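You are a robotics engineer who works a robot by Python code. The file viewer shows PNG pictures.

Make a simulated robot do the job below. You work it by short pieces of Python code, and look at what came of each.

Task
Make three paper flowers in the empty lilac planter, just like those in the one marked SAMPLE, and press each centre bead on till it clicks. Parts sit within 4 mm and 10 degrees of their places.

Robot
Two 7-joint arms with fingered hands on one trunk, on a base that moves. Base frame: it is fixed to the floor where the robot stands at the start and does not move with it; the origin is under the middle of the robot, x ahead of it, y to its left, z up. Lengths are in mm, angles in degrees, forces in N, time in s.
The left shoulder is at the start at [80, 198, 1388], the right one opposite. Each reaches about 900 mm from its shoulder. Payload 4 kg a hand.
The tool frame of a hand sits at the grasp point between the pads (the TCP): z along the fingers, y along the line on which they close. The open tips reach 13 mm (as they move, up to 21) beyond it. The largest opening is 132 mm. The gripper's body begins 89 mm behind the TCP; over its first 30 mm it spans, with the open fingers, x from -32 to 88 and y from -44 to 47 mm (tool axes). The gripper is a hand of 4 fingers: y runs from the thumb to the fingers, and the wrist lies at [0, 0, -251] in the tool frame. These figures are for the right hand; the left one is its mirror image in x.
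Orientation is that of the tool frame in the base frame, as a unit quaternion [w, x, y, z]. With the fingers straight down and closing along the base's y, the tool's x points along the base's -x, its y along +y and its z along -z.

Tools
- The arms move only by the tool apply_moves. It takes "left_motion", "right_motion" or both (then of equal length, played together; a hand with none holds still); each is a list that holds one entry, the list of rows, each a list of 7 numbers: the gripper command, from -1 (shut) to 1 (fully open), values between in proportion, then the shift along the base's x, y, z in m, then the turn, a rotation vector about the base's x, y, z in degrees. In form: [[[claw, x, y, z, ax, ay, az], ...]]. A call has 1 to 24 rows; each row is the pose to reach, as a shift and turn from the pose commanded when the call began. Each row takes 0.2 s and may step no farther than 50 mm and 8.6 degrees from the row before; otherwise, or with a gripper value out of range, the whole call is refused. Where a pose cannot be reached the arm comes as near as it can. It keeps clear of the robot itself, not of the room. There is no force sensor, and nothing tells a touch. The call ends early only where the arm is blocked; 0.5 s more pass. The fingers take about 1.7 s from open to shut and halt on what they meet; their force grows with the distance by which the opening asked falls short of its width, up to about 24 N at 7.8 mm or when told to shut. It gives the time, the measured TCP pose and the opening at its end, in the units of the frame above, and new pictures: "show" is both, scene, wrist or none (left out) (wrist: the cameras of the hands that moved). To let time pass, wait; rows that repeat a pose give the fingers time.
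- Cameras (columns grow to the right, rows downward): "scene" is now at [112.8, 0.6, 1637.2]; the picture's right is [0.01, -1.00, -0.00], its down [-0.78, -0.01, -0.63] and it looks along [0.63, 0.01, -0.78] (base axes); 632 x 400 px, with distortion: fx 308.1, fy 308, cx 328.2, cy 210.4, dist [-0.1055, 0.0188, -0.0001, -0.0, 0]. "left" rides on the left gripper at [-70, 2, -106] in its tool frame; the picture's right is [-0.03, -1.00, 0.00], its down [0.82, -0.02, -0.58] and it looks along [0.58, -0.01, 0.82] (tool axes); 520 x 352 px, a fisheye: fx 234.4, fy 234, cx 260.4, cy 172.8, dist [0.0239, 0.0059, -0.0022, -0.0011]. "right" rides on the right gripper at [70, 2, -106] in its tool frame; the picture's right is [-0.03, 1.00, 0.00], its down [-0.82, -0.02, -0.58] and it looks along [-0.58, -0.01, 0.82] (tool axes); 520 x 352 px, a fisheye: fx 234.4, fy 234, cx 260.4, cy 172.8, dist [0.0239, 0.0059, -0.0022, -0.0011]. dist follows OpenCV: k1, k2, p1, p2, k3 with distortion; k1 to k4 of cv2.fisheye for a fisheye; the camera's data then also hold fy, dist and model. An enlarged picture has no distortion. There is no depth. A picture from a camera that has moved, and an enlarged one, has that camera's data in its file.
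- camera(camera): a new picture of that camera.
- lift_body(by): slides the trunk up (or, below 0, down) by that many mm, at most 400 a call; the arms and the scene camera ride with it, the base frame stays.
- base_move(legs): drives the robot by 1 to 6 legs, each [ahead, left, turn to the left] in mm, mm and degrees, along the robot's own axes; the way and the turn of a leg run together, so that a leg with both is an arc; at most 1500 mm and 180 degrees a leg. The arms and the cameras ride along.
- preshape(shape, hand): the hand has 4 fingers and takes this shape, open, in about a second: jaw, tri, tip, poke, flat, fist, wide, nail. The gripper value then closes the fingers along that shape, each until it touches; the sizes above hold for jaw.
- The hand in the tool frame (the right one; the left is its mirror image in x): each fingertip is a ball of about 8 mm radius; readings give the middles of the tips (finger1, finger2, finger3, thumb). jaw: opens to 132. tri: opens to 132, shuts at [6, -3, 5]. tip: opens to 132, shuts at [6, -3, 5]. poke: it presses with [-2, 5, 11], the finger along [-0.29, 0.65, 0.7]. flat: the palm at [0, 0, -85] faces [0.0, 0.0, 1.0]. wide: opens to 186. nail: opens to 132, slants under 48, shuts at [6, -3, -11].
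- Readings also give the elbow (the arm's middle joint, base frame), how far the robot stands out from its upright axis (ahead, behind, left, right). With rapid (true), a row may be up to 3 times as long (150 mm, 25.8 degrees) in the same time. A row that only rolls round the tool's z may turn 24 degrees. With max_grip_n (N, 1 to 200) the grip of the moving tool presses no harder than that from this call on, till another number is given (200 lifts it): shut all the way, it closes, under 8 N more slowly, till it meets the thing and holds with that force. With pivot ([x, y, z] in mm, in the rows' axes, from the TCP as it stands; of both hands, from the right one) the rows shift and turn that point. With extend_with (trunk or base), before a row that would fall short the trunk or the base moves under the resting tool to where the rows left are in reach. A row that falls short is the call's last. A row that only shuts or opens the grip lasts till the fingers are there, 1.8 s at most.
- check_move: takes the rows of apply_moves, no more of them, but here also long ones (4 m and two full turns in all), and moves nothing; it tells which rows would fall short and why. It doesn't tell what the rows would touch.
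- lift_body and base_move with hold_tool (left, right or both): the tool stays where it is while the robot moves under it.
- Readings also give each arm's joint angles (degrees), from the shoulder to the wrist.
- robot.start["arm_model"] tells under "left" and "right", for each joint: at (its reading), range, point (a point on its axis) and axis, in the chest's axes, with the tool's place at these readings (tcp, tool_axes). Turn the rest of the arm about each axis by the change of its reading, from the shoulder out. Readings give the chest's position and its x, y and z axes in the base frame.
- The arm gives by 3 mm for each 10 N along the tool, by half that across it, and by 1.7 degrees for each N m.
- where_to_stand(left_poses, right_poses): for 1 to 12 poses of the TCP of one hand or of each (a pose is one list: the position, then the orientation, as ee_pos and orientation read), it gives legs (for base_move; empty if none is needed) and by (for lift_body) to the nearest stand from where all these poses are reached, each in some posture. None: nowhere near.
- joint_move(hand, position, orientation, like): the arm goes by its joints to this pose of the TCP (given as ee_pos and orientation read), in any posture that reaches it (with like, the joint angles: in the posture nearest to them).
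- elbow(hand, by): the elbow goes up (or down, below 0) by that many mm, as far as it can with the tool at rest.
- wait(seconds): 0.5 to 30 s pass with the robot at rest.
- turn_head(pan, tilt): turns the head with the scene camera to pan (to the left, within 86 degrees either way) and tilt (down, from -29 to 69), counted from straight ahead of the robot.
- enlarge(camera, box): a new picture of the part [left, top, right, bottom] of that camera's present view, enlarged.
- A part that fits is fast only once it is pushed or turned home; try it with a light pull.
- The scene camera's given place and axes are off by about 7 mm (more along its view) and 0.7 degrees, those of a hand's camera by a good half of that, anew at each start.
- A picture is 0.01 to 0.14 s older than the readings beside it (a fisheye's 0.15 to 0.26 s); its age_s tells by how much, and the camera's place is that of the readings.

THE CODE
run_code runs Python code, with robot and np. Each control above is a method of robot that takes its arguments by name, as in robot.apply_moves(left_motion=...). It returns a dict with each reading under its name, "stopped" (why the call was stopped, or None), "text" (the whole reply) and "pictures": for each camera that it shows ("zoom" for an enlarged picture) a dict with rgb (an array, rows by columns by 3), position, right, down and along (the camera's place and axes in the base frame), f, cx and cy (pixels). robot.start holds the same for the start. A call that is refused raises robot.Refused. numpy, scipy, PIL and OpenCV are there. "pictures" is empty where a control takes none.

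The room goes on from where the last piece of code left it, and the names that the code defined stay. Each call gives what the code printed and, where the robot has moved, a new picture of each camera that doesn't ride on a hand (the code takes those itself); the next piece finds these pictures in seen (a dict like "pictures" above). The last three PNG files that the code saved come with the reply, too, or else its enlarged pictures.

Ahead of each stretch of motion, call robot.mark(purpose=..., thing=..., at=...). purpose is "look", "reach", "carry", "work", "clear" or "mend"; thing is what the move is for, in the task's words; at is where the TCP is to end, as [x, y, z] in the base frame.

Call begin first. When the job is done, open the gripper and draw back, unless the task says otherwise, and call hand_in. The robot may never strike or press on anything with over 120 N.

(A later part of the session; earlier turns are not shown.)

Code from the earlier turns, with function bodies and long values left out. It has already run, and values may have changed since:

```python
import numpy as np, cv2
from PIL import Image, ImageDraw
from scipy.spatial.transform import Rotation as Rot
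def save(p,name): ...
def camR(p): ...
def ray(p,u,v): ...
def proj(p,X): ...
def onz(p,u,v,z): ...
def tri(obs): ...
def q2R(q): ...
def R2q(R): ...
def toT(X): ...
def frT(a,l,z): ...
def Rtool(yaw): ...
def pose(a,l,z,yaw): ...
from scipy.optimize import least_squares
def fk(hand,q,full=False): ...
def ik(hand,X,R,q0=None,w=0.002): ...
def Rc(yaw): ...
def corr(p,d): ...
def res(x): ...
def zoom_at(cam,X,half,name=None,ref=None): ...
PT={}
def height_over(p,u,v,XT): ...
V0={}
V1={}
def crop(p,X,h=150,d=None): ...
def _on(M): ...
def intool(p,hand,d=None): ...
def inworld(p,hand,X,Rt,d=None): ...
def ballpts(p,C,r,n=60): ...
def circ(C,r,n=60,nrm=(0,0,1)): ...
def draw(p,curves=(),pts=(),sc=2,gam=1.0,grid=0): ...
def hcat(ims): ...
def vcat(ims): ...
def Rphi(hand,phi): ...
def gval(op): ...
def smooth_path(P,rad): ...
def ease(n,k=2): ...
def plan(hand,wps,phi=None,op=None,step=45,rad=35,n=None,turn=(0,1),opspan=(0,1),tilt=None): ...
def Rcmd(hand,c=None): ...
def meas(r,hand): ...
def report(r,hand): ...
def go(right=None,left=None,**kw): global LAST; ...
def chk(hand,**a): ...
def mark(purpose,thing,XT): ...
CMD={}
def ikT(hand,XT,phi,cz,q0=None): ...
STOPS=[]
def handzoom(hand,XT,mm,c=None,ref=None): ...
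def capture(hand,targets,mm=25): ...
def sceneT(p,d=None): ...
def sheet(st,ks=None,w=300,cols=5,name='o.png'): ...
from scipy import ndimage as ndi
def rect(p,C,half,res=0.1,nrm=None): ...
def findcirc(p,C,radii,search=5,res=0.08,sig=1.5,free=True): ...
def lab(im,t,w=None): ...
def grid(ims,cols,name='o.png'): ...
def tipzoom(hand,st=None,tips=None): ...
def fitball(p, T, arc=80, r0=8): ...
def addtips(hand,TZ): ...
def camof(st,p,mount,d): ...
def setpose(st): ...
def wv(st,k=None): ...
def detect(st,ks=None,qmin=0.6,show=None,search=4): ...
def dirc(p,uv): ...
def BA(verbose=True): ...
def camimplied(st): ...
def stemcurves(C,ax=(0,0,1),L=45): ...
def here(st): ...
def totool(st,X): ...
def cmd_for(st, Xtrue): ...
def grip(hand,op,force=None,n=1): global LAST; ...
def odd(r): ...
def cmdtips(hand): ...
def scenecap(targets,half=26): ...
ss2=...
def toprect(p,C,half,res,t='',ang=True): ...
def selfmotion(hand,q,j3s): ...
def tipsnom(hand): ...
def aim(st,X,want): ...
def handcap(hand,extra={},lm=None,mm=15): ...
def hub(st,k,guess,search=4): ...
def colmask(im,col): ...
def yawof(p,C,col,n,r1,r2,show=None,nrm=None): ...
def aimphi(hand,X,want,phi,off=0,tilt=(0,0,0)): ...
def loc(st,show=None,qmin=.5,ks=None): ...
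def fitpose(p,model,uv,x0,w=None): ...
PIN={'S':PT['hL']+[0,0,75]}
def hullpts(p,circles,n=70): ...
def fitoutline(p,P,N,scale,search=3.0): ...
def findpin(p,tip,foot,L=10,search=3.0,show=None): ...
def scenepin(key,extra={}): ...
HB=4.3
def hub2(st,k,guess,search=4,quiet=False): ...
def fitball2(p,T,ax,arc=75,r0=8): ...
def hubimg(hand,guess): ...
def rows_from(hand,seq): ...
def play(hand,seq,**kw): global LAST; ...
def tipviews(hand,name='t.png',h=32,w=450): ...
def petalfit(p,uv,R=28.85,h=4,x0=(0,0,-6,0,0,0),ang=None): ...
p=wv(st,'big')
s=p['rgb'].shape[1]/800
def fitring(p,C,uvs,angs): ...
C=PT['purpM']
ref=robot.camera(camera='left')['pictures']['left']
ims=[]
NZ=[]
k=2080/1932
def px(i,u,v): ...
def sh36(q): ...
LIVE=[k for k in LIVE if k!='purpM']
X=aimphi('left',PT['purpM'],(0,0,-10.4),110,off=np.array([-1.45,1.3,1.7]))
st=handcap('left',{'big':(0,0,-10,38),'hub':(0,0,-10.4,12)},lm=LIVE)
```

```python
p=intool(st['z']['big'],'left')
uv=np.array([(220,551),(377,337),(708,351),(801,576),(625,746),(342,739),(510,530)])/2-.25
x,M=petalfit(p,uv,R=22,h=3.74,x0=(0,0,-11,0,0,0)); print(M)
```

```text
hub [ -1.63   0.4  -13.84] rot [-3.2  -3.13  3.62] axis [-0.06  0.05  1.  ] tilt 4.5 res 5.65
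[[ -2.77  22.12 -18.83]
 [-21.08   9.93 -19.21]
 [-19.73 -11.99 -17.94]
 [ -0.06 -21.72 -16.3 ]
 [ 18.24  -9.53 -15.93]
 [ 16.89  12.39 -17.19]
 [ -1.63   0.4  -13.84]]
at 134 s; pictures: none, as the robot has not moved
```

```python
src='''
SHAPE=globals().get('SHAPE',{})
def outl(V,n,m=3,closed=True):
    V=np.array(V,float); half=np.vstack([V[::-1]*[1,-1,1],V[1:]]); P=[];T=[]
    for i in range(len(half)-1):
        for t in (np.arange(m)+.5)/m*.8+.1: P.append(half[i]*(1-t)+half[i+1]*t); T.append(half[i+1]-half[i])
    P=np.array(P);T=np.array(T); T/=np.linalg.norm(T,axis=1)[:,None]
    Rs=[Rot.from_euler('z',360/n*k,degrees=True).as_matrix() for k in range(n)]
    return np.vstack([P@R.T for R in Rs]),np.vstack([T@R.T for R in Rs])
def hubring():
    t=np.linspace(0,2*np.pi,24,endpoint=False); c=np.stack([np.cos(t),np.sin(t),0*t],1); d=np.stack([-np.sin(t),np.cos(t),0*t],1)
    return np.vstack([c*5.72,c*2.62]),np.vstack([d,d])
def poseR(x): return Rot.from_rotvec(np.radians([x[3],x[4],0])).as_matrix()@Rot.from_euler('z',x[5],degrees=True).as_matrix()
def fitpart(p,kind,C,yaw,tilt=(0,0),free=(1,1,1,1,1,1),shape=False,ws=(2.0,1.2,.7,.4,.3),show=None,hubw=1.,quiet=False):
    """world frame; C hub-top centre"""
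    n,V0=SHAPE[kind]; V=np.array(V0,float); x=np.r_[C,tilt,yaw].astype(float); free=np.array(free,bool)
    f=np.sqrt(p['rgb'].astype(np.float32)+5); scale=np.linalg.norm(proj(p,x[:3]+p['right'])-proj(p,x[:3])); sg=max(1.0,.12*scale)
    gx=np.stack([ndi.gaussian_filter(f[...,k],sg,order=(0,1)) for k in range(3)],-1); gy=np.stack([ndi.gaussian_filter(f[...,k],sg,order=(1,0)) for k in range(3)],-1)
    H,HT=hubring()
    def pts(x,V):
        P,T=outl(V,n); P=np.vstack([P,H]); T=np.vstack([T,HT]); R=poseR(x); return P@R.T+x[:3],T@R.T
    for w in ws:
        P,T=pts(x,V); uv=proj(p,P); t=proj(p,P+.1*T)-uv; t/=np.linalg.norm(t,axis=1)[:,None]; N=np.stack([t[:,1],-t[:,0]],1)
        s=np.linspace(-w,w,31)*scale; Q=uv[None]+s[:,None,None]*N[None]
        G=np.linalg.norm(np.stack([ndi.map_coordinates(gx[...,k],[Q[...,1],Q[...,0]],order=1)*N[:,0]+ndi.map_coordinates(gy[...,k],[Q[...,1],Q[...,0]],order=1)*N[:,1] for k in range(3)],-1),axis=-1)
        k=(G*np.exp(-.5*(s/s[-1])**2)[:,None]).argmax(0); g=G[k,np.arange(len(k))]; ok=(k>0)&(k<30)&(g>.12*np.median(g)); E=uv+s[k][:,None]*N
        wt=np.ones(len(P)); wt[-len(H):]=hubw; nf=free.sum(); x1=x.copy(); Vs=V.copy()
        def un(y):
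            xx=x1.copy(); xx[free]=y[:nf]; VV=Vs
            if shape: VV=y[nf:].reshape(-1,3)*np.r_[[[1,0,1]],np.ones((len(Vs)-1,3))]
            return xx,VV
        def rs(y):
            xx,VV=un(y); r=(((proj(p,pts(xx,VV)[0])-E)*N).sum(1)*wt)[ok]/scale
            return np.r_[r,(y[nf:]-np.array(V0).ravel())*.03] if shape else r
        so=least_squares(rs,np.r_[x[free],V.ravel()] if shape else x[free],loss='cauchy',f_scale=max(.08,w/5)); x,V=un(so.x)
    q=(np.abs(so.fun[:ok.sum()])<.15).sum()/len(P)
    if not quiet: print(kind,'hub',x[:3].round(2),'tilt',x[3:5].round(1),'yaw',round(x[5]%(360/n),1),'q',round(q,2))
    if shape: print(V.round(2).tolist())
    if show is not None:
        im=draw(p,sc=2,gam=.7); D=ImageDraw.Draw(im)
        for a,b in (proj(p,pts(x,V)[0])+.5)*2-.5: D.ellipse([a-2,b-2,a+2,b+2],fill='cyan')
        c=proj(p,x[:3])*2; h=(V[0,0]*1.2+7)*scale*2; show.append(im.crop((c[0]-h,c[1]-h,c[0]+h,c[1]+h)).resize((640,640),Image.LANCZOS))
    return dict(x=x,C=x[:3],R=poseR(x),yaw=x[5],V=V,q=q)
def inhand(st,f):
    P,R=here(st); h=R.T@(f['C']-P); ax=R.T@f['R'][:,2]; print('  in tool',h.round(2),'tilt',np.degrees(np.arccos(min(1,-ax[2]))).round(1),ax.round(2)); return h
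'''
open('lib9.py','w').write(src); exec(src)
SHAPE['M']=(6,[(22,0,3.74),(19.7,5.3,3.1),(17.2,7.5,2.6),(14.7,8.5,2.2)])
sh=[]; s0=STOPS[-2]
f=fitpart(wv(s0,'big'),'M',PT['purpM'],19.6,free=(1,1,0,0,0,1),shape=True,ws=(1.2,1,.7,.5,.4,.3),show=sh)
SHAPE['M']=(6,f['V'])
f=fitpart(wv(s0,'big'),'M',PT['purpM'],19.6)
f=fitpart(wv(st,'big'),'M',PT['purpM']+[0,0,1],19.6,show=sh); inhand(st,f)
hcat(sh).save('o.png')
```

```text
M hub [856.07 204.47 839.79] tilt [0. 0.] yaw 19.5 q 0.97
[[22.05, 0.0, 4.12], [19.82, 5.98, 3.64], [17.62, 8.08, 3.16], [14.68, 8.6, 2.37]]
M hub [856.03 204.56 839.94] tilt [0.2 0.2] yaw 19.5 q 0.98
M hub [855.41 204.69 841.61] tilt [1.1 3.7] yaw 16.5 q 0.99
  in tool [ -0.98   0.25 -12.84] tilt 3.9 [ 0.04 -0.05 -1.  ]
at 134 s; pictures: o.png
```

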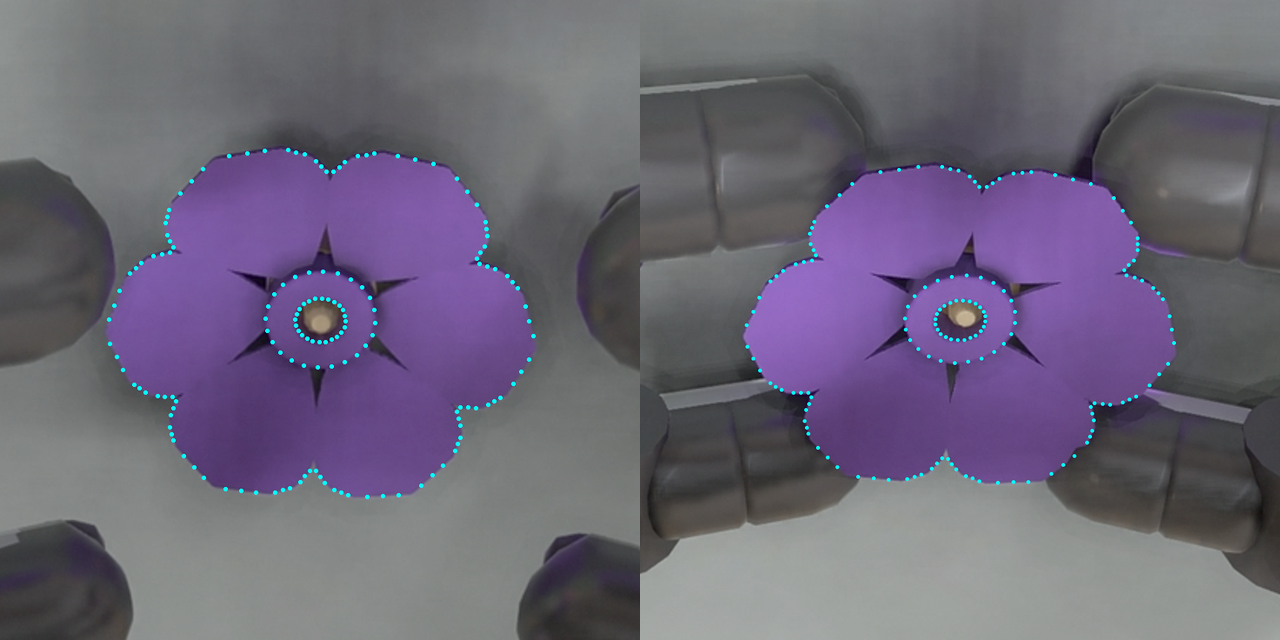

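```python
hubT=inhand(st,f)
OFFL=np.array([-1.7,0.7,1.9])
X=aimphi('left',PIN['S']+[0,0,HB+4.5],hubT,113,off=OFFL); X0=CMD['left']['X']
mark('carry','purple medium petal',X-[0,0,13])
r=go(left=dict(wps=[X0+[0,0,40],X0+[-50,-40,135],X+[0,0,16],X],phi=113,rad=30,step=30,turn=(.2,.8)))
def held(hand,kind,hubT,yaw,mm=38,lm=None,tilt=(0,0),pin=None,name='o.png',extra={}):
    st=handcap(hand,{'big':(*hubT,mm),**extra},lm=lm or LIVE); P,R=here(st); p=wv(st,'big'); sh=[]
    f=fitpart(p,kind,P+R@hubT,yaw,tilt=tilt,show=sh); f['hubT']=inhand(st,f); f['bot']=f['C']-f['R'][:,2]*HB
    cv=[]
    if pin is not None: print('  pin - hub bottom',(pin-f['bot']).round(2)); cv=[circ(pin,0.9)]
    hcat([draw(p,cv,sc=2,gam=.7).resize((800,800),Image.LANCZOS)]+sh).save(name); return st,f
st,f=held('left','M',hubT,19.5,pin=PIN['S'])
```

```text
in tool [ -0.98   0.25 -12.84] tilt 3.9 [ 0.04 -0.05 -1.  ]
left t 137.2 cmd [722.21  78.5  945.76] phi 113 read-cmd [-2.4   1.03  1.54] fk-cmd [-3.45  1.62  1.48] rot [ 0.04  0.36 -0.05] gap 22.8 chest z 1346.1 stopped None
   q [-32.8, 7.4, 48.7, 56.4, 120.3, 147.6, -5.2] tips [[-17.0, 19.1, -11.4], [17.5, 18.5, -9.6], [18.0, -19.1, -11.0], [-18.2, -19.3, -10.7]]
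loc left ['hR', 'crownA', 'crownC'] dropped [] d [ 0.95 -0.24  0.08 -0.08 -0.04  0.05] maxres 0.03 true-cmd [-1.45  0.79  1.62]
M hub [720.6  79.6 958.6] tilt [4.3 2.8] yaw 22.7 q 0.92
  in tool [ -0.36   0.07 -11.22] tilt 5.1 [ 0.09 -0.01 -1.  ]
  pin - hub bottom [-0.49  0.07 -2.62]
at 137 s; pictures: scene, o.png
```

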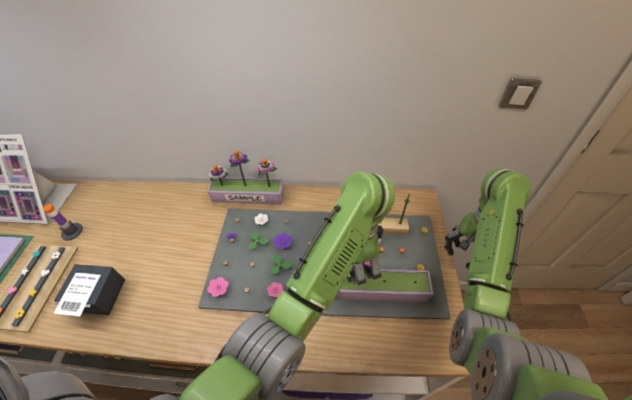

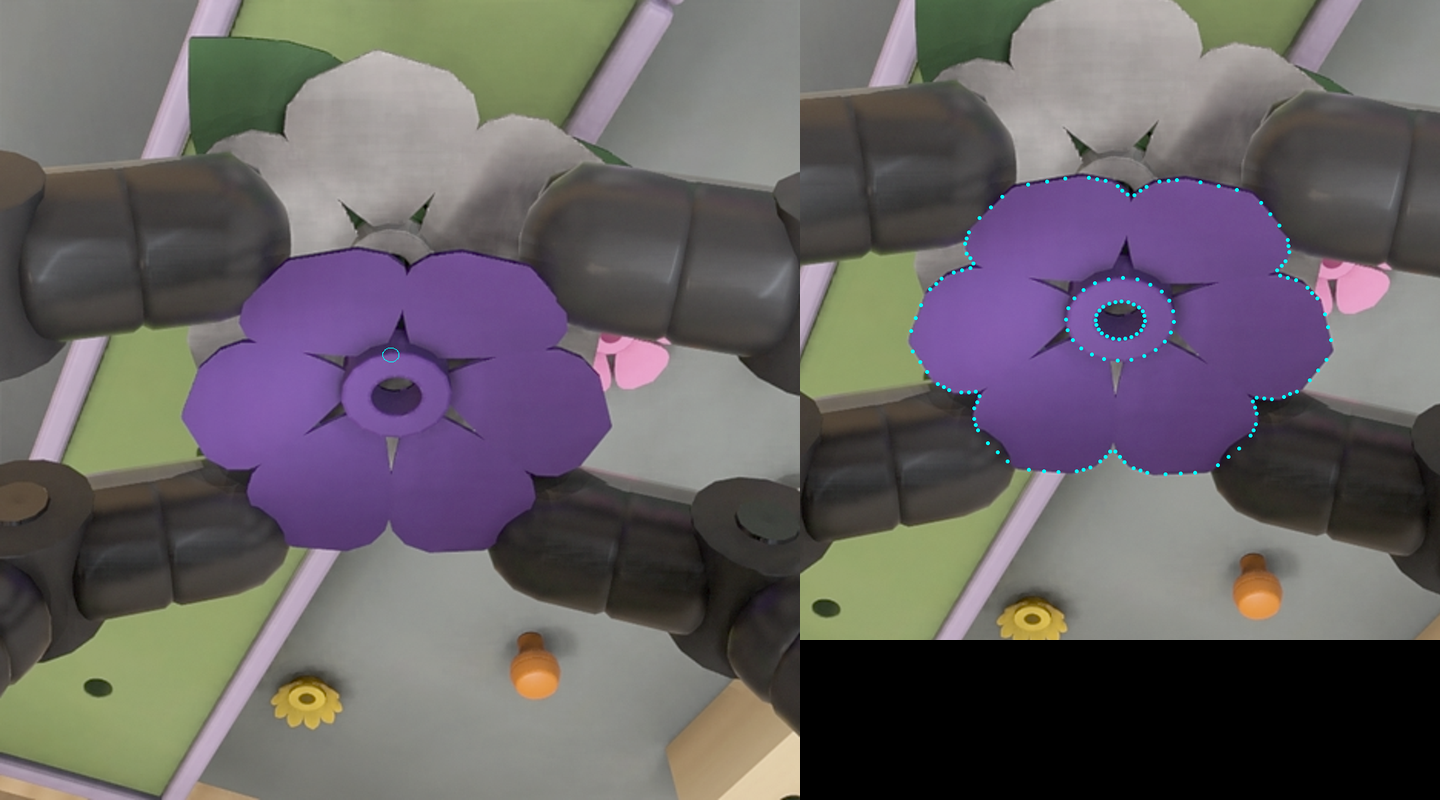

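```python
d=PIN['S']-f['bot']; X=CMD['left']['X']+[d[0],d[1],0]; hubT=f['hubT']
r=play('left',[(X-[0,0,2.5],112,22),(X-[0,0,6.5],111,22),(X-[0,0,11],111,22),(X-[0,0,11],111,22),(X-[0,0,11],111,22)])
st,f=held('left','M',hubT,20.7,pin=PIN['S'],tilt=(3,2))
```

```text
left t 138.3 cmd [721.72  78.57 934.76] phi 111 read-cmd [-1.61  1.35  1.34] fk-cmd [-3.05  1.75  1.71] rot [ 0.1   0.21 -0.08] gap 22.8 chest z 1346.1 stopped None
   q [-32.9, 7.5, 46.8, 57.1, 122.0, 145.2, -5.2] tips [[-17.0, 19.1, -11.4], [17.5, 18.5, -9.6], [18.0, -19.1, -11.0], [-18.2, -19.3, -10.7]]
loc left ['hR', 'crownA', 'crownC'] dropped [] d [-0.75 -1.04  1.11 -0.02  0.01 -0.04] maxres 0.02 true-cmd [-2.36  0.31  2.45]
M hub [719.32  79.22 948.49] tilt [4.6 2.1] yaw 20.4 q 0.92
  in tool [ -0.35  -0.05 -11.27] tilt 4.9 [ 0.09 -0.   -1.  ]
  pin - hub bottom [0.74 0.44 7.49]
at 138 s; pictures: scene, o.png
```

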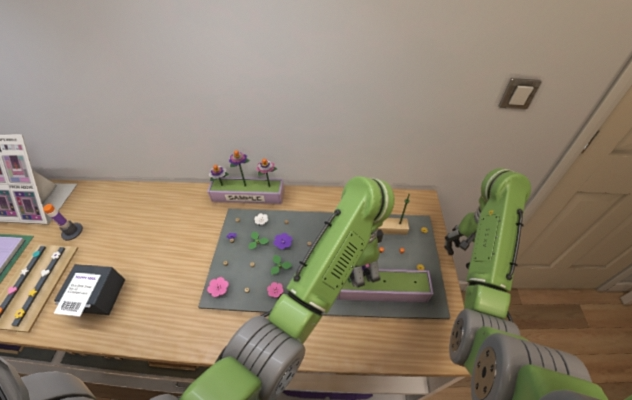

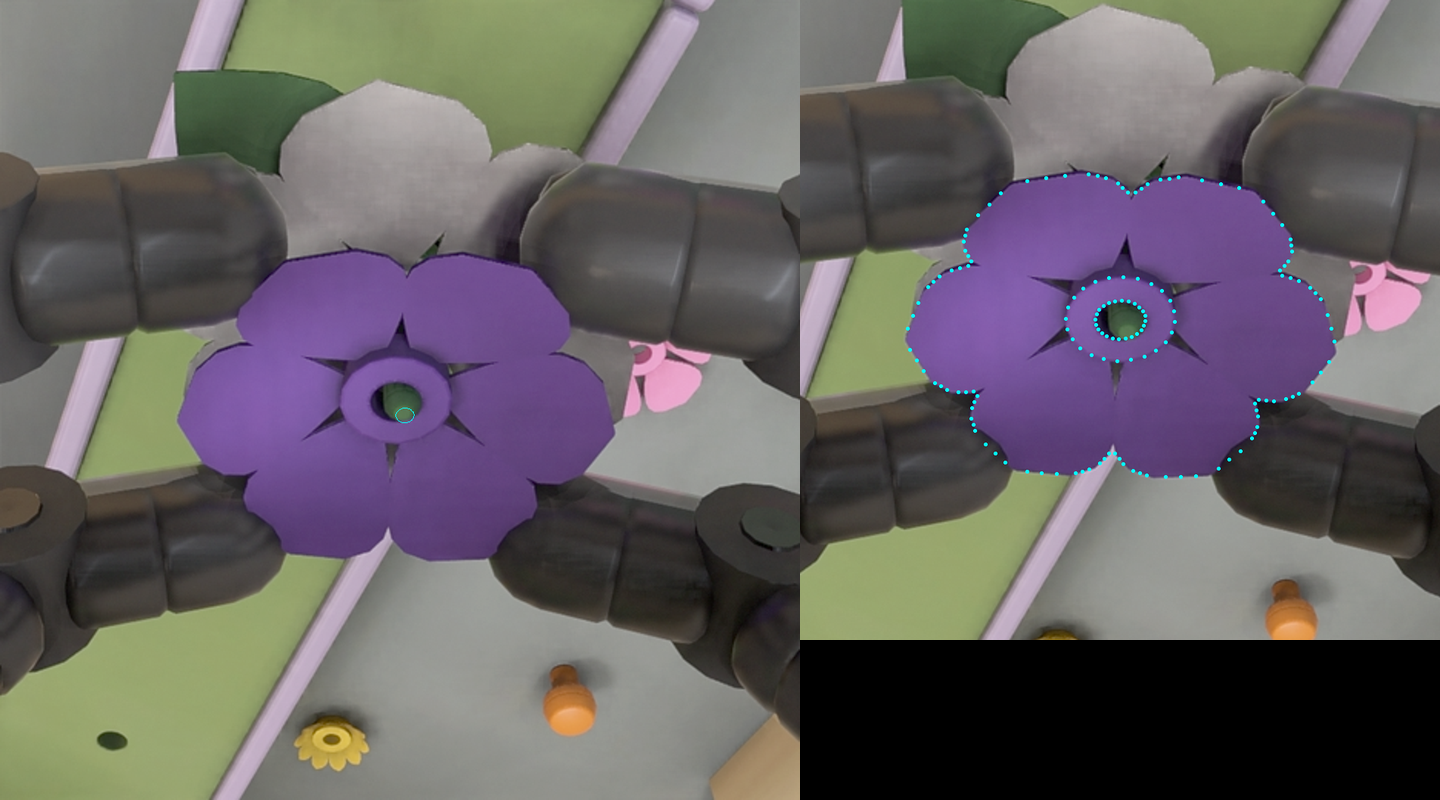

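```python
mark('clear','purple medium petal',CMD['left']['X'])
r=grip('left',40,8,2)
st=handcap('left',{'big':(0,0,0,45),'pin':(0,0,-14,13)},lm=LIVE); p=wv(st,'big'); sh=[]
f=fitpart(p,'M',PIN['S']-[0,0,17.1],20,show=sh)
findpin(wv(st,'pin'),PIN['S'],PIN['S']-[0,0,30],show=sh)
hcat([draw(p,sc=2,gam=.7).resize((700,700))]+sh).save('o.png')
print([ (k,v['rgb'].shape) for k,v in ss2['z'].items()]); print(type(V0),type(V1))
```

```text
left t 139.5 cmd [721.72  78.57 934.76] phi 111 read-cmd [-1.73  1.42  1.34] fk-cmd [-3.14  1.83  1.76] rot [ 0.1   0.21 -0.08] gap 39.0 chest z 1346.1 stopped None
   q [-32.9, 7.5, 46.8, 57.1, 122.0, 145.2, -5.2] tips [[-18.0, 28.2, -10.8], [17.8, 28.4, -11.4], [17.4, -27.9, -10.8], [-17.9, -27.8, -11.1]]
loc left ['hM', 'hR', 'crownA', 'pinkS', 'crownC'] dropped [] d [-0.56 -0.93  0.63 -0.03 -0.   -0.02] maxres 0.03 true-cmd [-2.29  0.49  1.97]
M hub [720.2   80.23 935.6 ] tilt [-0.6 -0.1] yaw 19.6 q 0.92
pin [720.2   80.02 951.7 ] q 1.0 dr -0.01
[('S1f', (396, 632, 3)), ('S2f', (396, 632, 3)), ('S3f', (396, 632, 3)), ('S1', (396, 632, 3)), ('S2', (396, 632, 3)), ('S3', (396, 632, 3)), ('hR', (396, 632, 3)), ('pinkL', (396, 632, 3)), ('pinkM', (396, 632, 3)), ('crownA', (396, 632, 3)), ('purpM', (396, 632, 3)), ('purpL', (396, 632, 3)), ('whiteM', (396, 632, 3)), ('leafA', (396, 632, 3)), ('leafB', (396, 632, 3)), ('leafC', (396, 632, 3)), ('purpS', (396, 632, 3))]
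<class 'dict'> <class 'dict'>
at 140 s; pictures: scene, o.png
```

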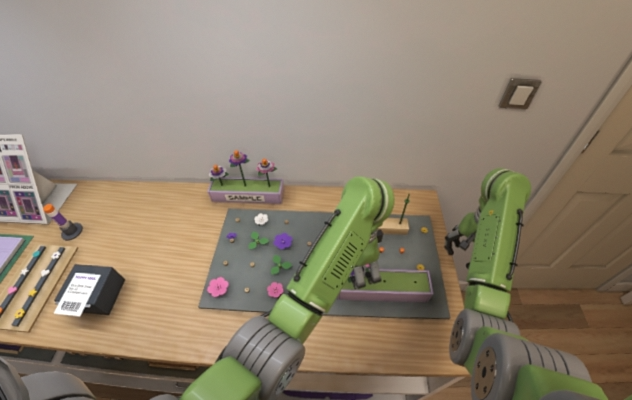

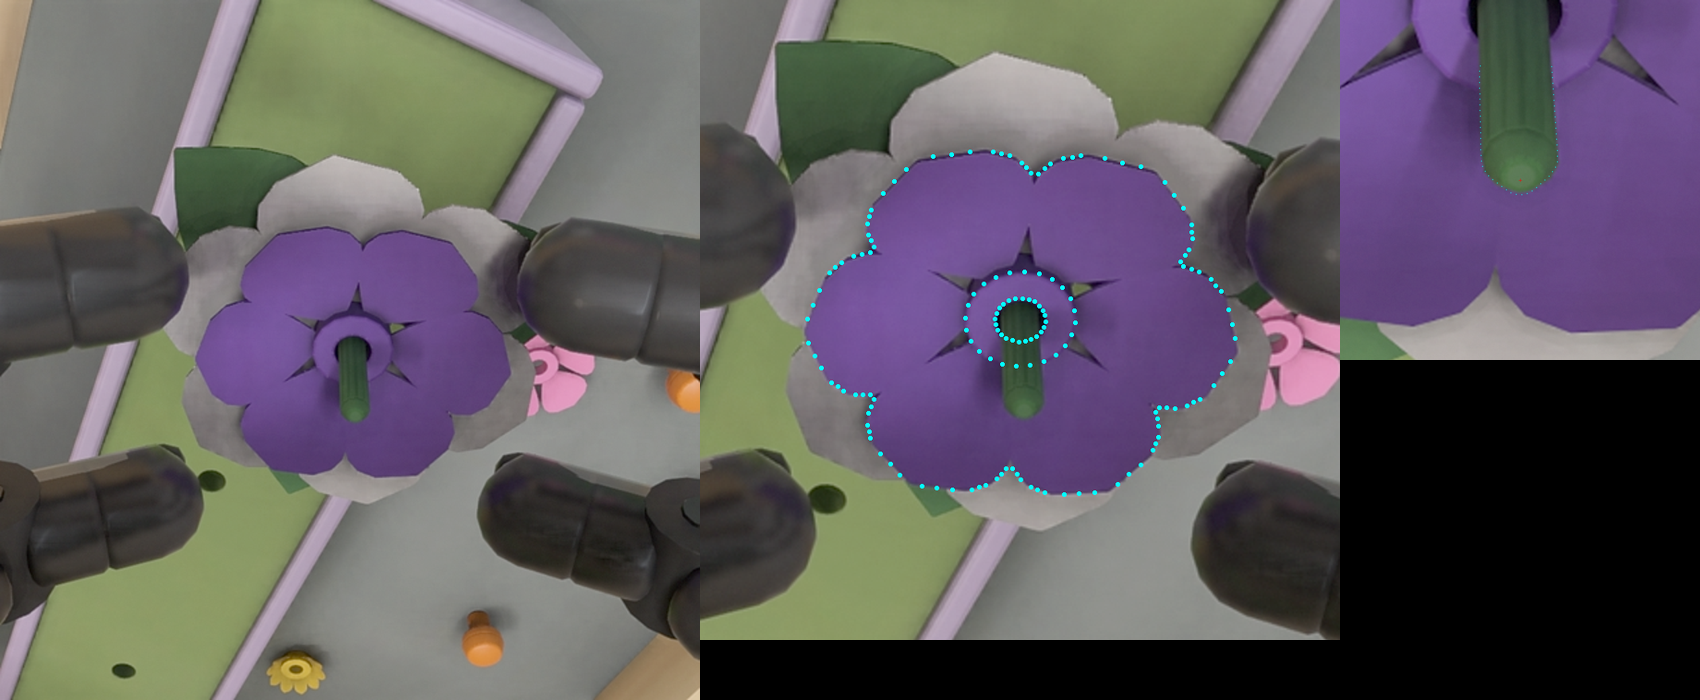

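```python
PIN['S']=np.array([720.1,80.0,951.7])
hcat([Image.fromarray(ss2['z'][k]['rgb']).crop((116,0,516,396)).resize((640,634),Image.LANCZOS) for k in('S1f','S2f','S3f')]).save('a.png')
print(ss2['hand'],wv(ss2,'S1f')['position'],V0.keys())
ims=[]
for i,s in enumerate(STOPS):
    for k in ('pinkS','crownC','whiteS','crownA'):
        if k in s['z'] and s['hand']!='scene':
            q=wv(s,k); d=PT[k]-q['position']; 
            if np.linalg.norm(d)<215: print(i,s['hand'],k,np.linalg.norm(d).round(),np.degrees(np.arccos(-d[2]/np.linalg.norm(d))).round(),end=' | ')
```

```text
scene [ 354.15  140.1  1652.14] dict_keys(['pinkL', 'pinkM', 'whiteL', 'leafA', 'leafB', 'leafC', 'purpL', 'purpM', 'whiteM', 'purpS', 'crownA', 'whiteS', 'pinkS', 'crownB', 'crownC', 'stemM', 'stemS', 'stemL', 'S1', 'S2', 'S3', 'b1', 'b2', 'b3', 'hL', 'hM', 'hR', 'colS', 'colM', 'colL', 'S1f', 'S2f', 'S3f'])
3 right whiteS 189.0 19.0 | 4 right whiteS 191.0 19.0 | 5 right whiteS 189.0 19.0 | 13 right crownA 207.0 25.0 | 14 right crownA 210.0 24.0 | 17 left crownA 197.0 34.0 | 18 left crownA 159.0 43.0 | 19 left crownA 160.0 43.0 | 20 left crownA 171.0 39.0 | 21 left crownA 183.0 43.0 | 22 left crownA 171.0 47.0 | 23 left crownA 170.0 48.0 | 24 left crownA 170.0 47.0 | 25 left crownA 171.0 47.0 | 26 left crownA 170.0 47.0 | 27 left crownA 173.0 47.0 | 28 left crownA 172.0 47.0 | 29 left crownA 171.0 47.0 | 30 left crownA 177.0 45.0 | 36 left crownA 214.0 56.0 | 37 left crownA 215.0 55.0 | 38 left crownA 214.0 56.0 | 42 left crownA 174.0 44.0 | 43 left crownA 165.0 53.0 | 44 left crownA 157.0 50.0 | 45 left crownA 157.0 51.0 | 46 left crownA 165.0 53.0 | 47 left crownA 159.0 52.0 | 48 left crownA 152.0 50.0 | 49 left crownA 152.0 50.0 | 52 left crownA 172.0 40.0 | 53 left pinkS 212.0 62.0 | 53 left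 crownA 148.0 48.0 | 54 left pinkS 212.0 62.0 | 54 left crownA 148.0 48.0 | 55 left crownA 154.0 46.0 | 59 left crownA 188.0 47.0 | 60 left crownA 168.0 53.0 |
at 140 s; pictures: a.png
```

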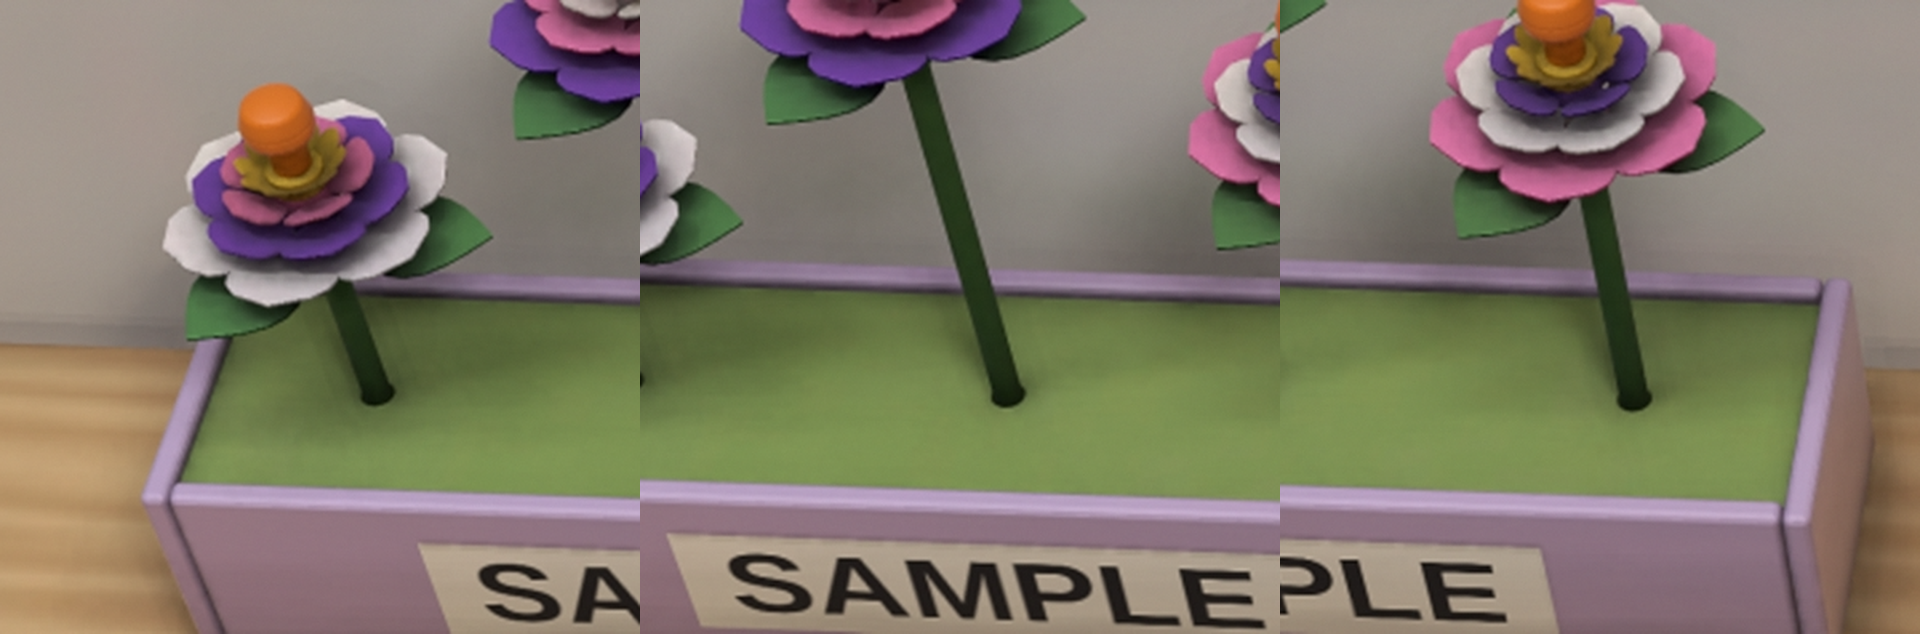

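```python
ims=[]
for i,k in [(4,'whiteS'),(52,'pinkS'),(59,'pinkS'),(52,'crownA'),(13,'crownA'),(18,'crownA')]:
    q=wv(STOPS[i],k); ims.append(lab(Image.fromarray(rect(q,PT[k]+[0,0,3],20,0.07)),'%d %s'%(i,k)))
grid(ims,3)
```

```text
at 140 s; pictures: o.png
```

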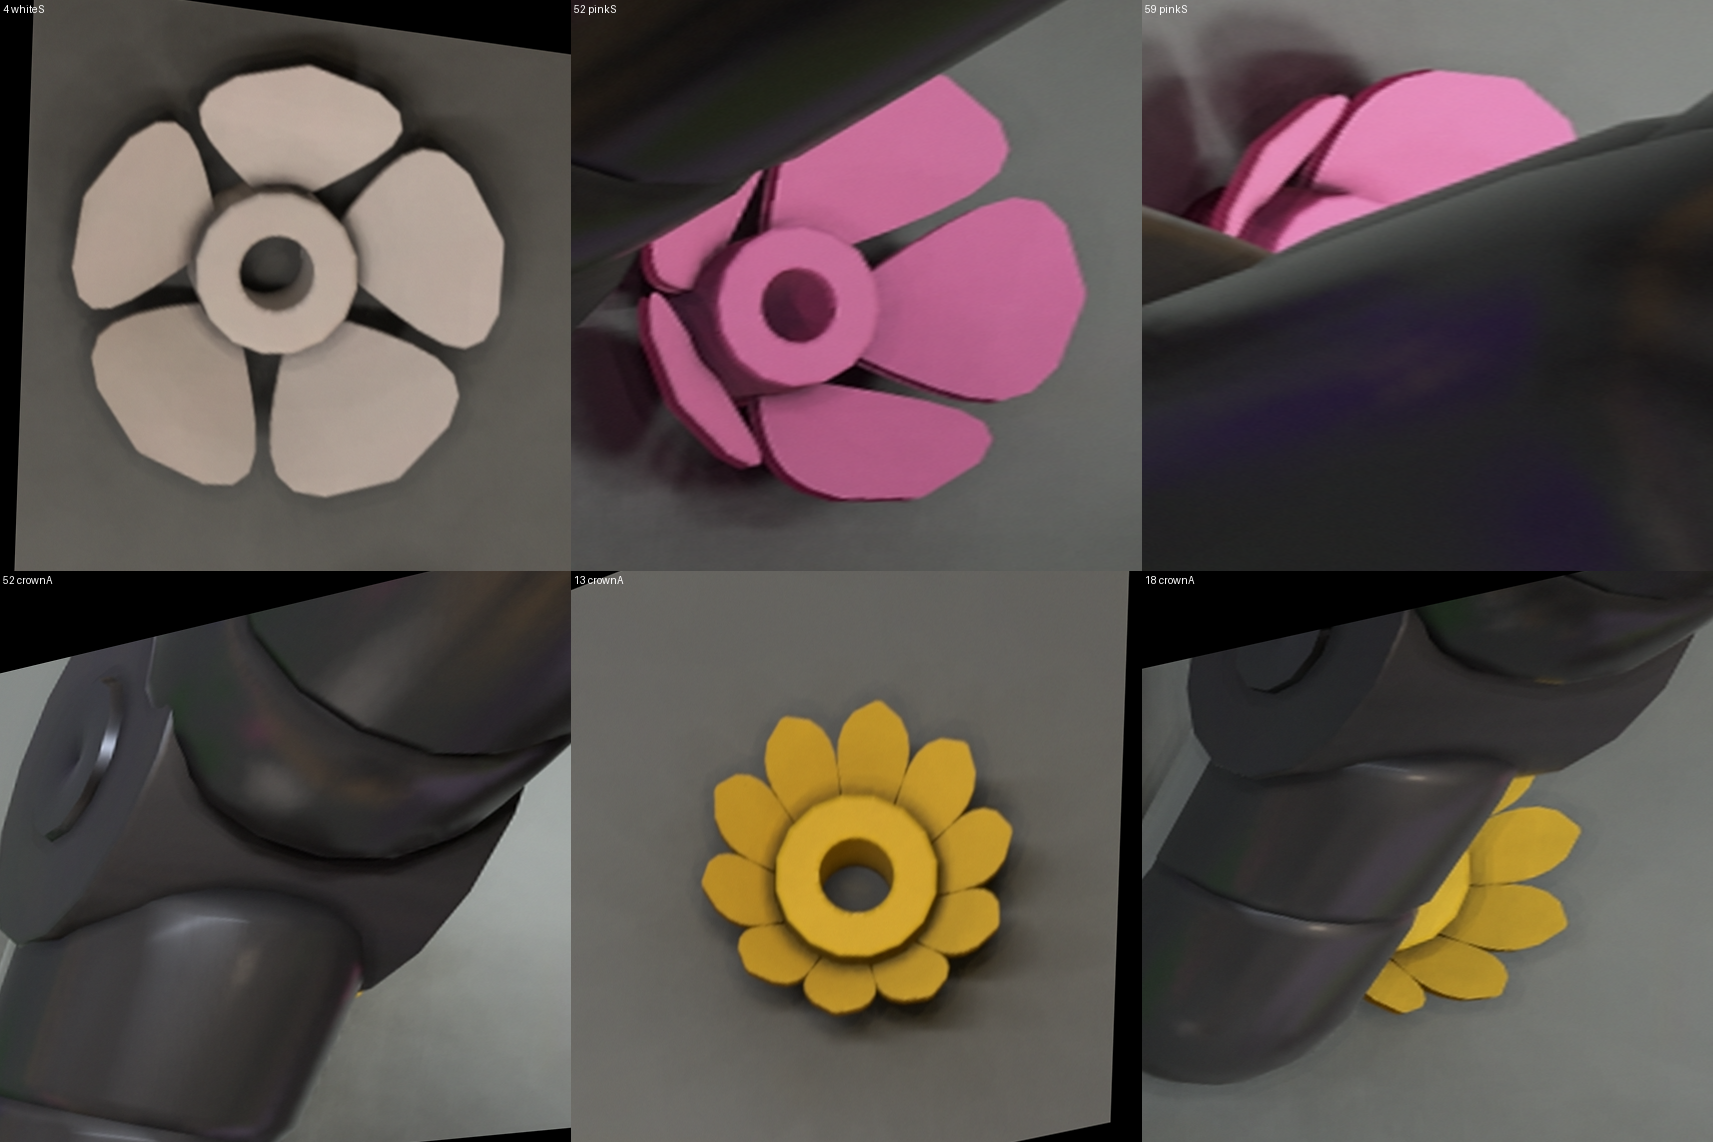

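```python
SHAPE['S']=(5,[(15.3,0,4.1),(14.2,4.8,3.4),(12.7,7.0,2.6),(11.0,6.9,1.5),(8.5,5.2,0)])
SHAPE['C']=(11,[(10.9,0,4.0),(10.3,1.6,3.0),(9.2,2.35,1.5),(8.0,2.3,0.2)])
sh=[]
q=wv(STOPS[4],'whiteS'); f=fitpart(q,'S',PT['whiteS'],-6,free=(1,1,0,0,0,1),shape=True,ws=(1.2,1,.7,.5,.4,.3),show=sh); SHAPE['S']=(5,f['V'])
q=wv(STOPS[52],'pinkS'); f=fitpart(q,'S',PT['pinkS'],268,free=(1,1,0,0,0,1),show=sh)
q=wv(STOPS[13],'crownA'); f=fitpart(q,'C',PT['crownA'],-7,free=(1,1,0,0,0,1),shape=True,ws=(1,.8,.7,.5,.4,.3),show=sh); SHAPE['C']=(11,f['V'])
grid(sh,3)
```

```text
S hub [875.06   7.   831.84] tilt [0. 0.] yaw 65.9 q 1.0
[[15.57, 0.0, 3.32], [14.18, 5.01, 3.11], [12.78, 6.81, 2.76], [10.9, 7.26, 2.06], [8.2, 5.35, 0.28]]
S hub [799.59  38.41 831.84] tilt [0. 0.] yaw 50.8 q 0.81
C hub [809.29 130.33 831.83] tilt [0. 0.] yaw 25.3 q 0.69
[[10.05, -0.0, 3.96], [10.95, 1.87, 3.48], [9.77, 2.85, 0.92], [9.29, 2.63, -0.21]]
at 140 s; pictures: o.png
```

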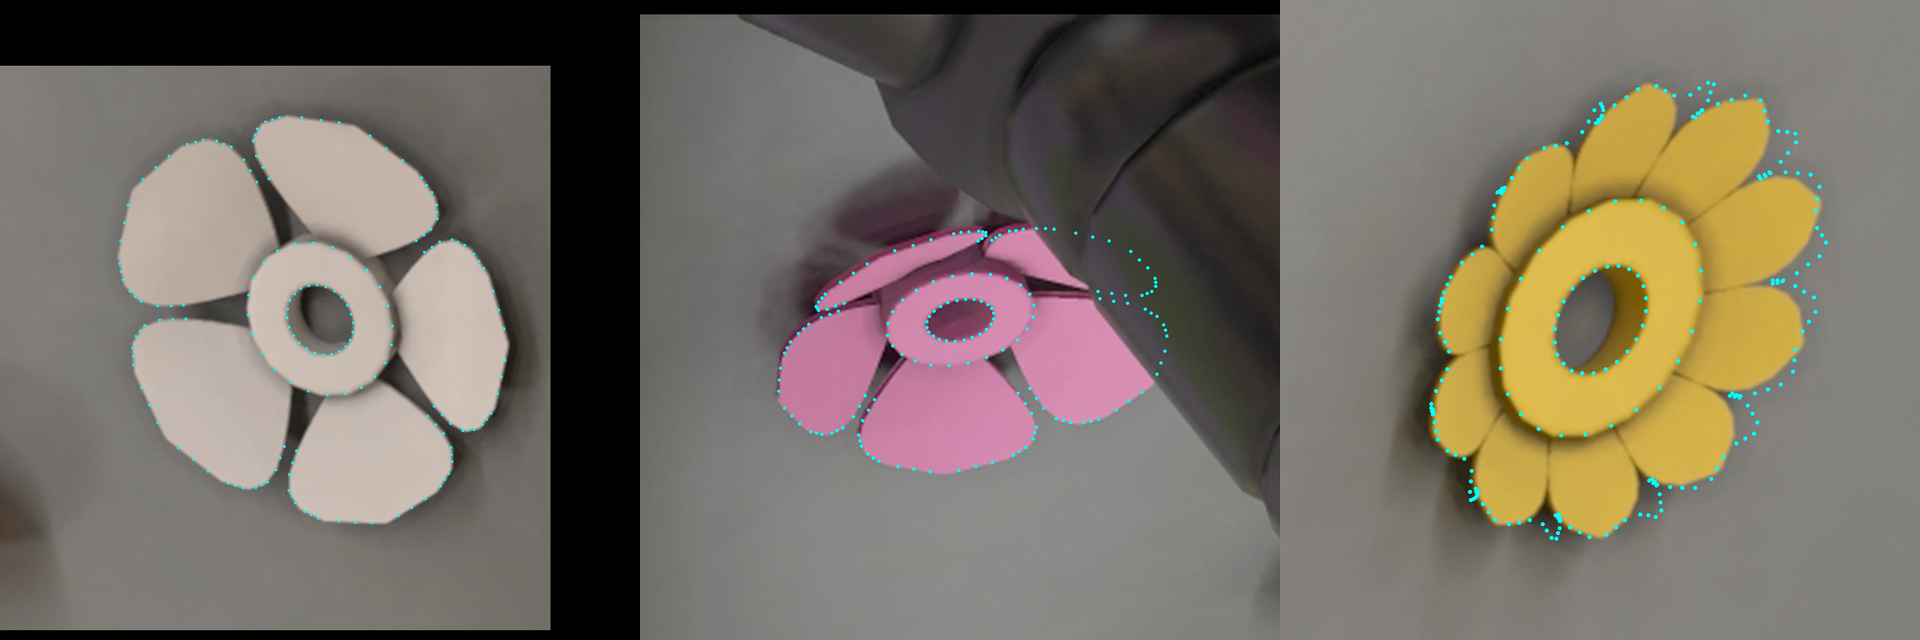

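```python
SHAPE['C']=(10,[(10.7,0,3.0),(10.2,1.4,2.4),(9.1,2.4,1.2),(7.7,2.5,0.2)])
sh=[]
q=wv(STOPS[13],'crownA'); f=fitpart(q,'C',PT['crownA'],-7,free=(1,1,0,0,0,1),shape=True,ws=(1,.8,.7,.5,.4,.3),show=sh); SHAPE['C']=(10,f['V'])
# sample: locate via medium petal, then small & crown
for k,(a,l,hc) in dict(S1=(1051,508,45),S2=(1051,428,105),S3=(1051,348,75)).items():
    q=wv(ss2,k); im=draw(q,pts=[np.array([a,l,872+hc+13.5])],sc=2); sh.append(im.crop((300,0,1000,700)).resize((640,640)))
grid(sh,2)
```

```text
C hub [809.29 130.34 831.83] tilt [0. 0.] yaw 28.0 q 1.0
[[11.14, 0.0, 2.99], [10.2, 1.83, 2.3], [8.95, 2.61, 1.43], [7.6, 2.38, 0.37]]
at 140 s; pictures: o.png
```

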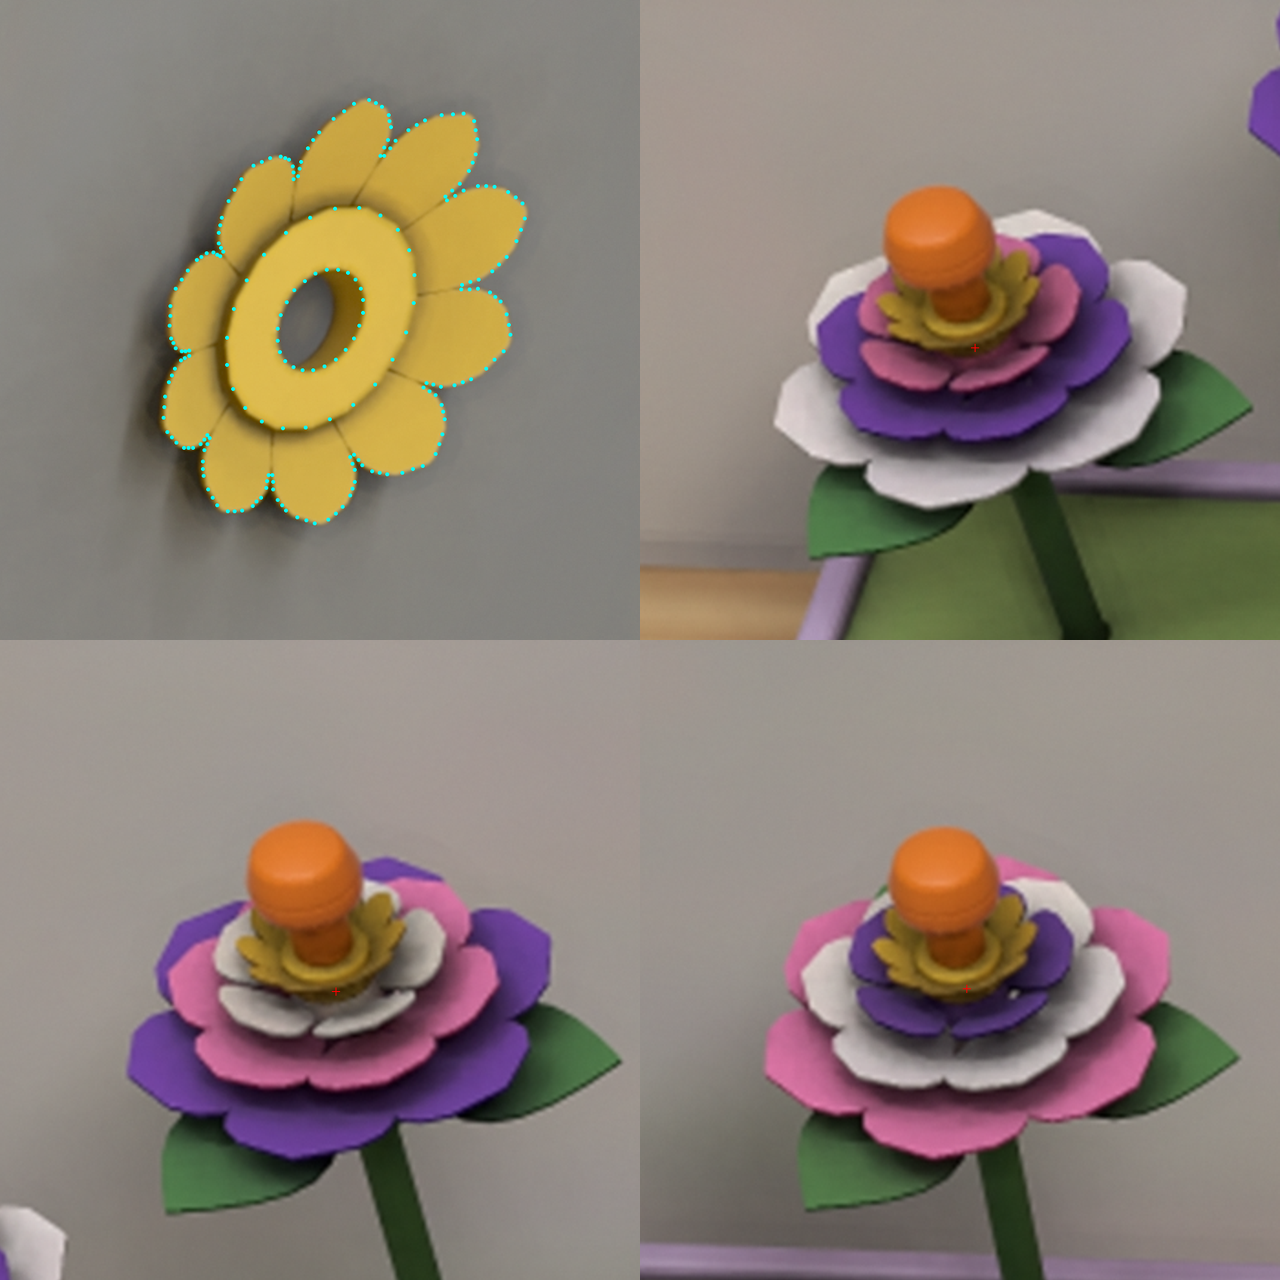

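```python
sh=[]
for k,(a,l,hc) in dict(S1=(1051,508,45),S2=(1051,428,105),S3=(1051,348,75)).items():
    q=wv(ss2,k); z=872+hc+13.5
    best=max([fitpart(q,'M',np.array([a+da,l+dl,z]),20,free=(1,1,0,0,0,1),hubw=0,quiet=True) for da in(-2,0,2) for dl in(-1,1)],key=lambda f:f['q'])
    C=best['C']; print(k,C,best['yaw'],best['q'])
    fs=sorted([fitpart(q,'S',C+[0,0,4.5],y,free=(0,0,0,0,0,1),hubw=0,quiet=True,ws=(1,.6,.4)) for y in range(0,72,8)],key=lambda f:-f['q']); print(' S',[(round(f['yaw']%72,1),round(f['q'],2)) for f in fs[:4]])
    fitpart(q,'S',C+[0,0,4.5],fs[0]['yaw'],free=(0,0,0,0,0,1),hubw=0,quiet=True,ws=(.4,),show=sh)
    fs=sorted([fitpart(q,'C',C+[0,0,9],y,free=(0,0,0,0,0,1),hubw=0,quiet=True,ws=(.8,.5,.4)) for y in range(0,36,4)],key=lambda f:-f['q']); print(' C',[(round(f['yaw']%36,1),round(f['q'],2)) for f in fs[:4]])
    fitpart(q,'C',C+[0,0,9],fs[0]['yaw'],free=(0,0,0,0,0,1),hubw=0,quiet=True,ws=(.4,),show=sh)
grid([s.resize((500,500)) for s in sh[::2]+sh[1::2]],3)
```

```text
S1 [1050.2   507.06  930.5 ] 29.7232319641378 0.8910256410256411
 S [(np.float64(71.6), np.float64(0.8)), (np.float64(70.6), np.float64(0.79)), (np.float64(4.8), np.float64(0.69)), (np.float64(26.9), np.float64(0.68))]
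 C [(np.float64(29.6), np.float64(0.74)), (np.float64(30.8), np.float64(0.73)), (np.float64(28.8), np.float64(0.72)), (np.float64(31.6), np.float64(0.71))]
S2 [1049.16  427.1   990.5 ] 29.427814316012448 0.9166666666666666
 S [(np.float64(70.3), np.float64(0.73)), (np.float64(71.4), np.float64(0.73)), (np.float64(28.9), np.float64(0.67)), (np.float64(38.7), np.float64(0.64))]
 C [(np.float64(29.6), np.float64(0.72)), (np.float64(30.4), np.float64(0.72)), (np.float64(31.1), np.float64(0.7)), (np.float64(28.9), np.float64(0.68))]
S3 [1048.6   347.55  960.5 ] 29.258738744447367 0.8525641025641025
 S [(np.float64(71.9), np.float64(0.64)), (np.float64(69.3), np.float64(0.64)), (np.float64(25.0), np.float64(0.63)), (np.float64(2.9), np.float64(0.61))]
 C [(np.float64(29.3), np.float64(0.72)), (np.float64(28.2), np.float64(0.71)), (np.float64(32.0), np.float64(0.69)), (np.float64(30.1), np.float64(0.68))]
at 140 s; pictures: o.png
```

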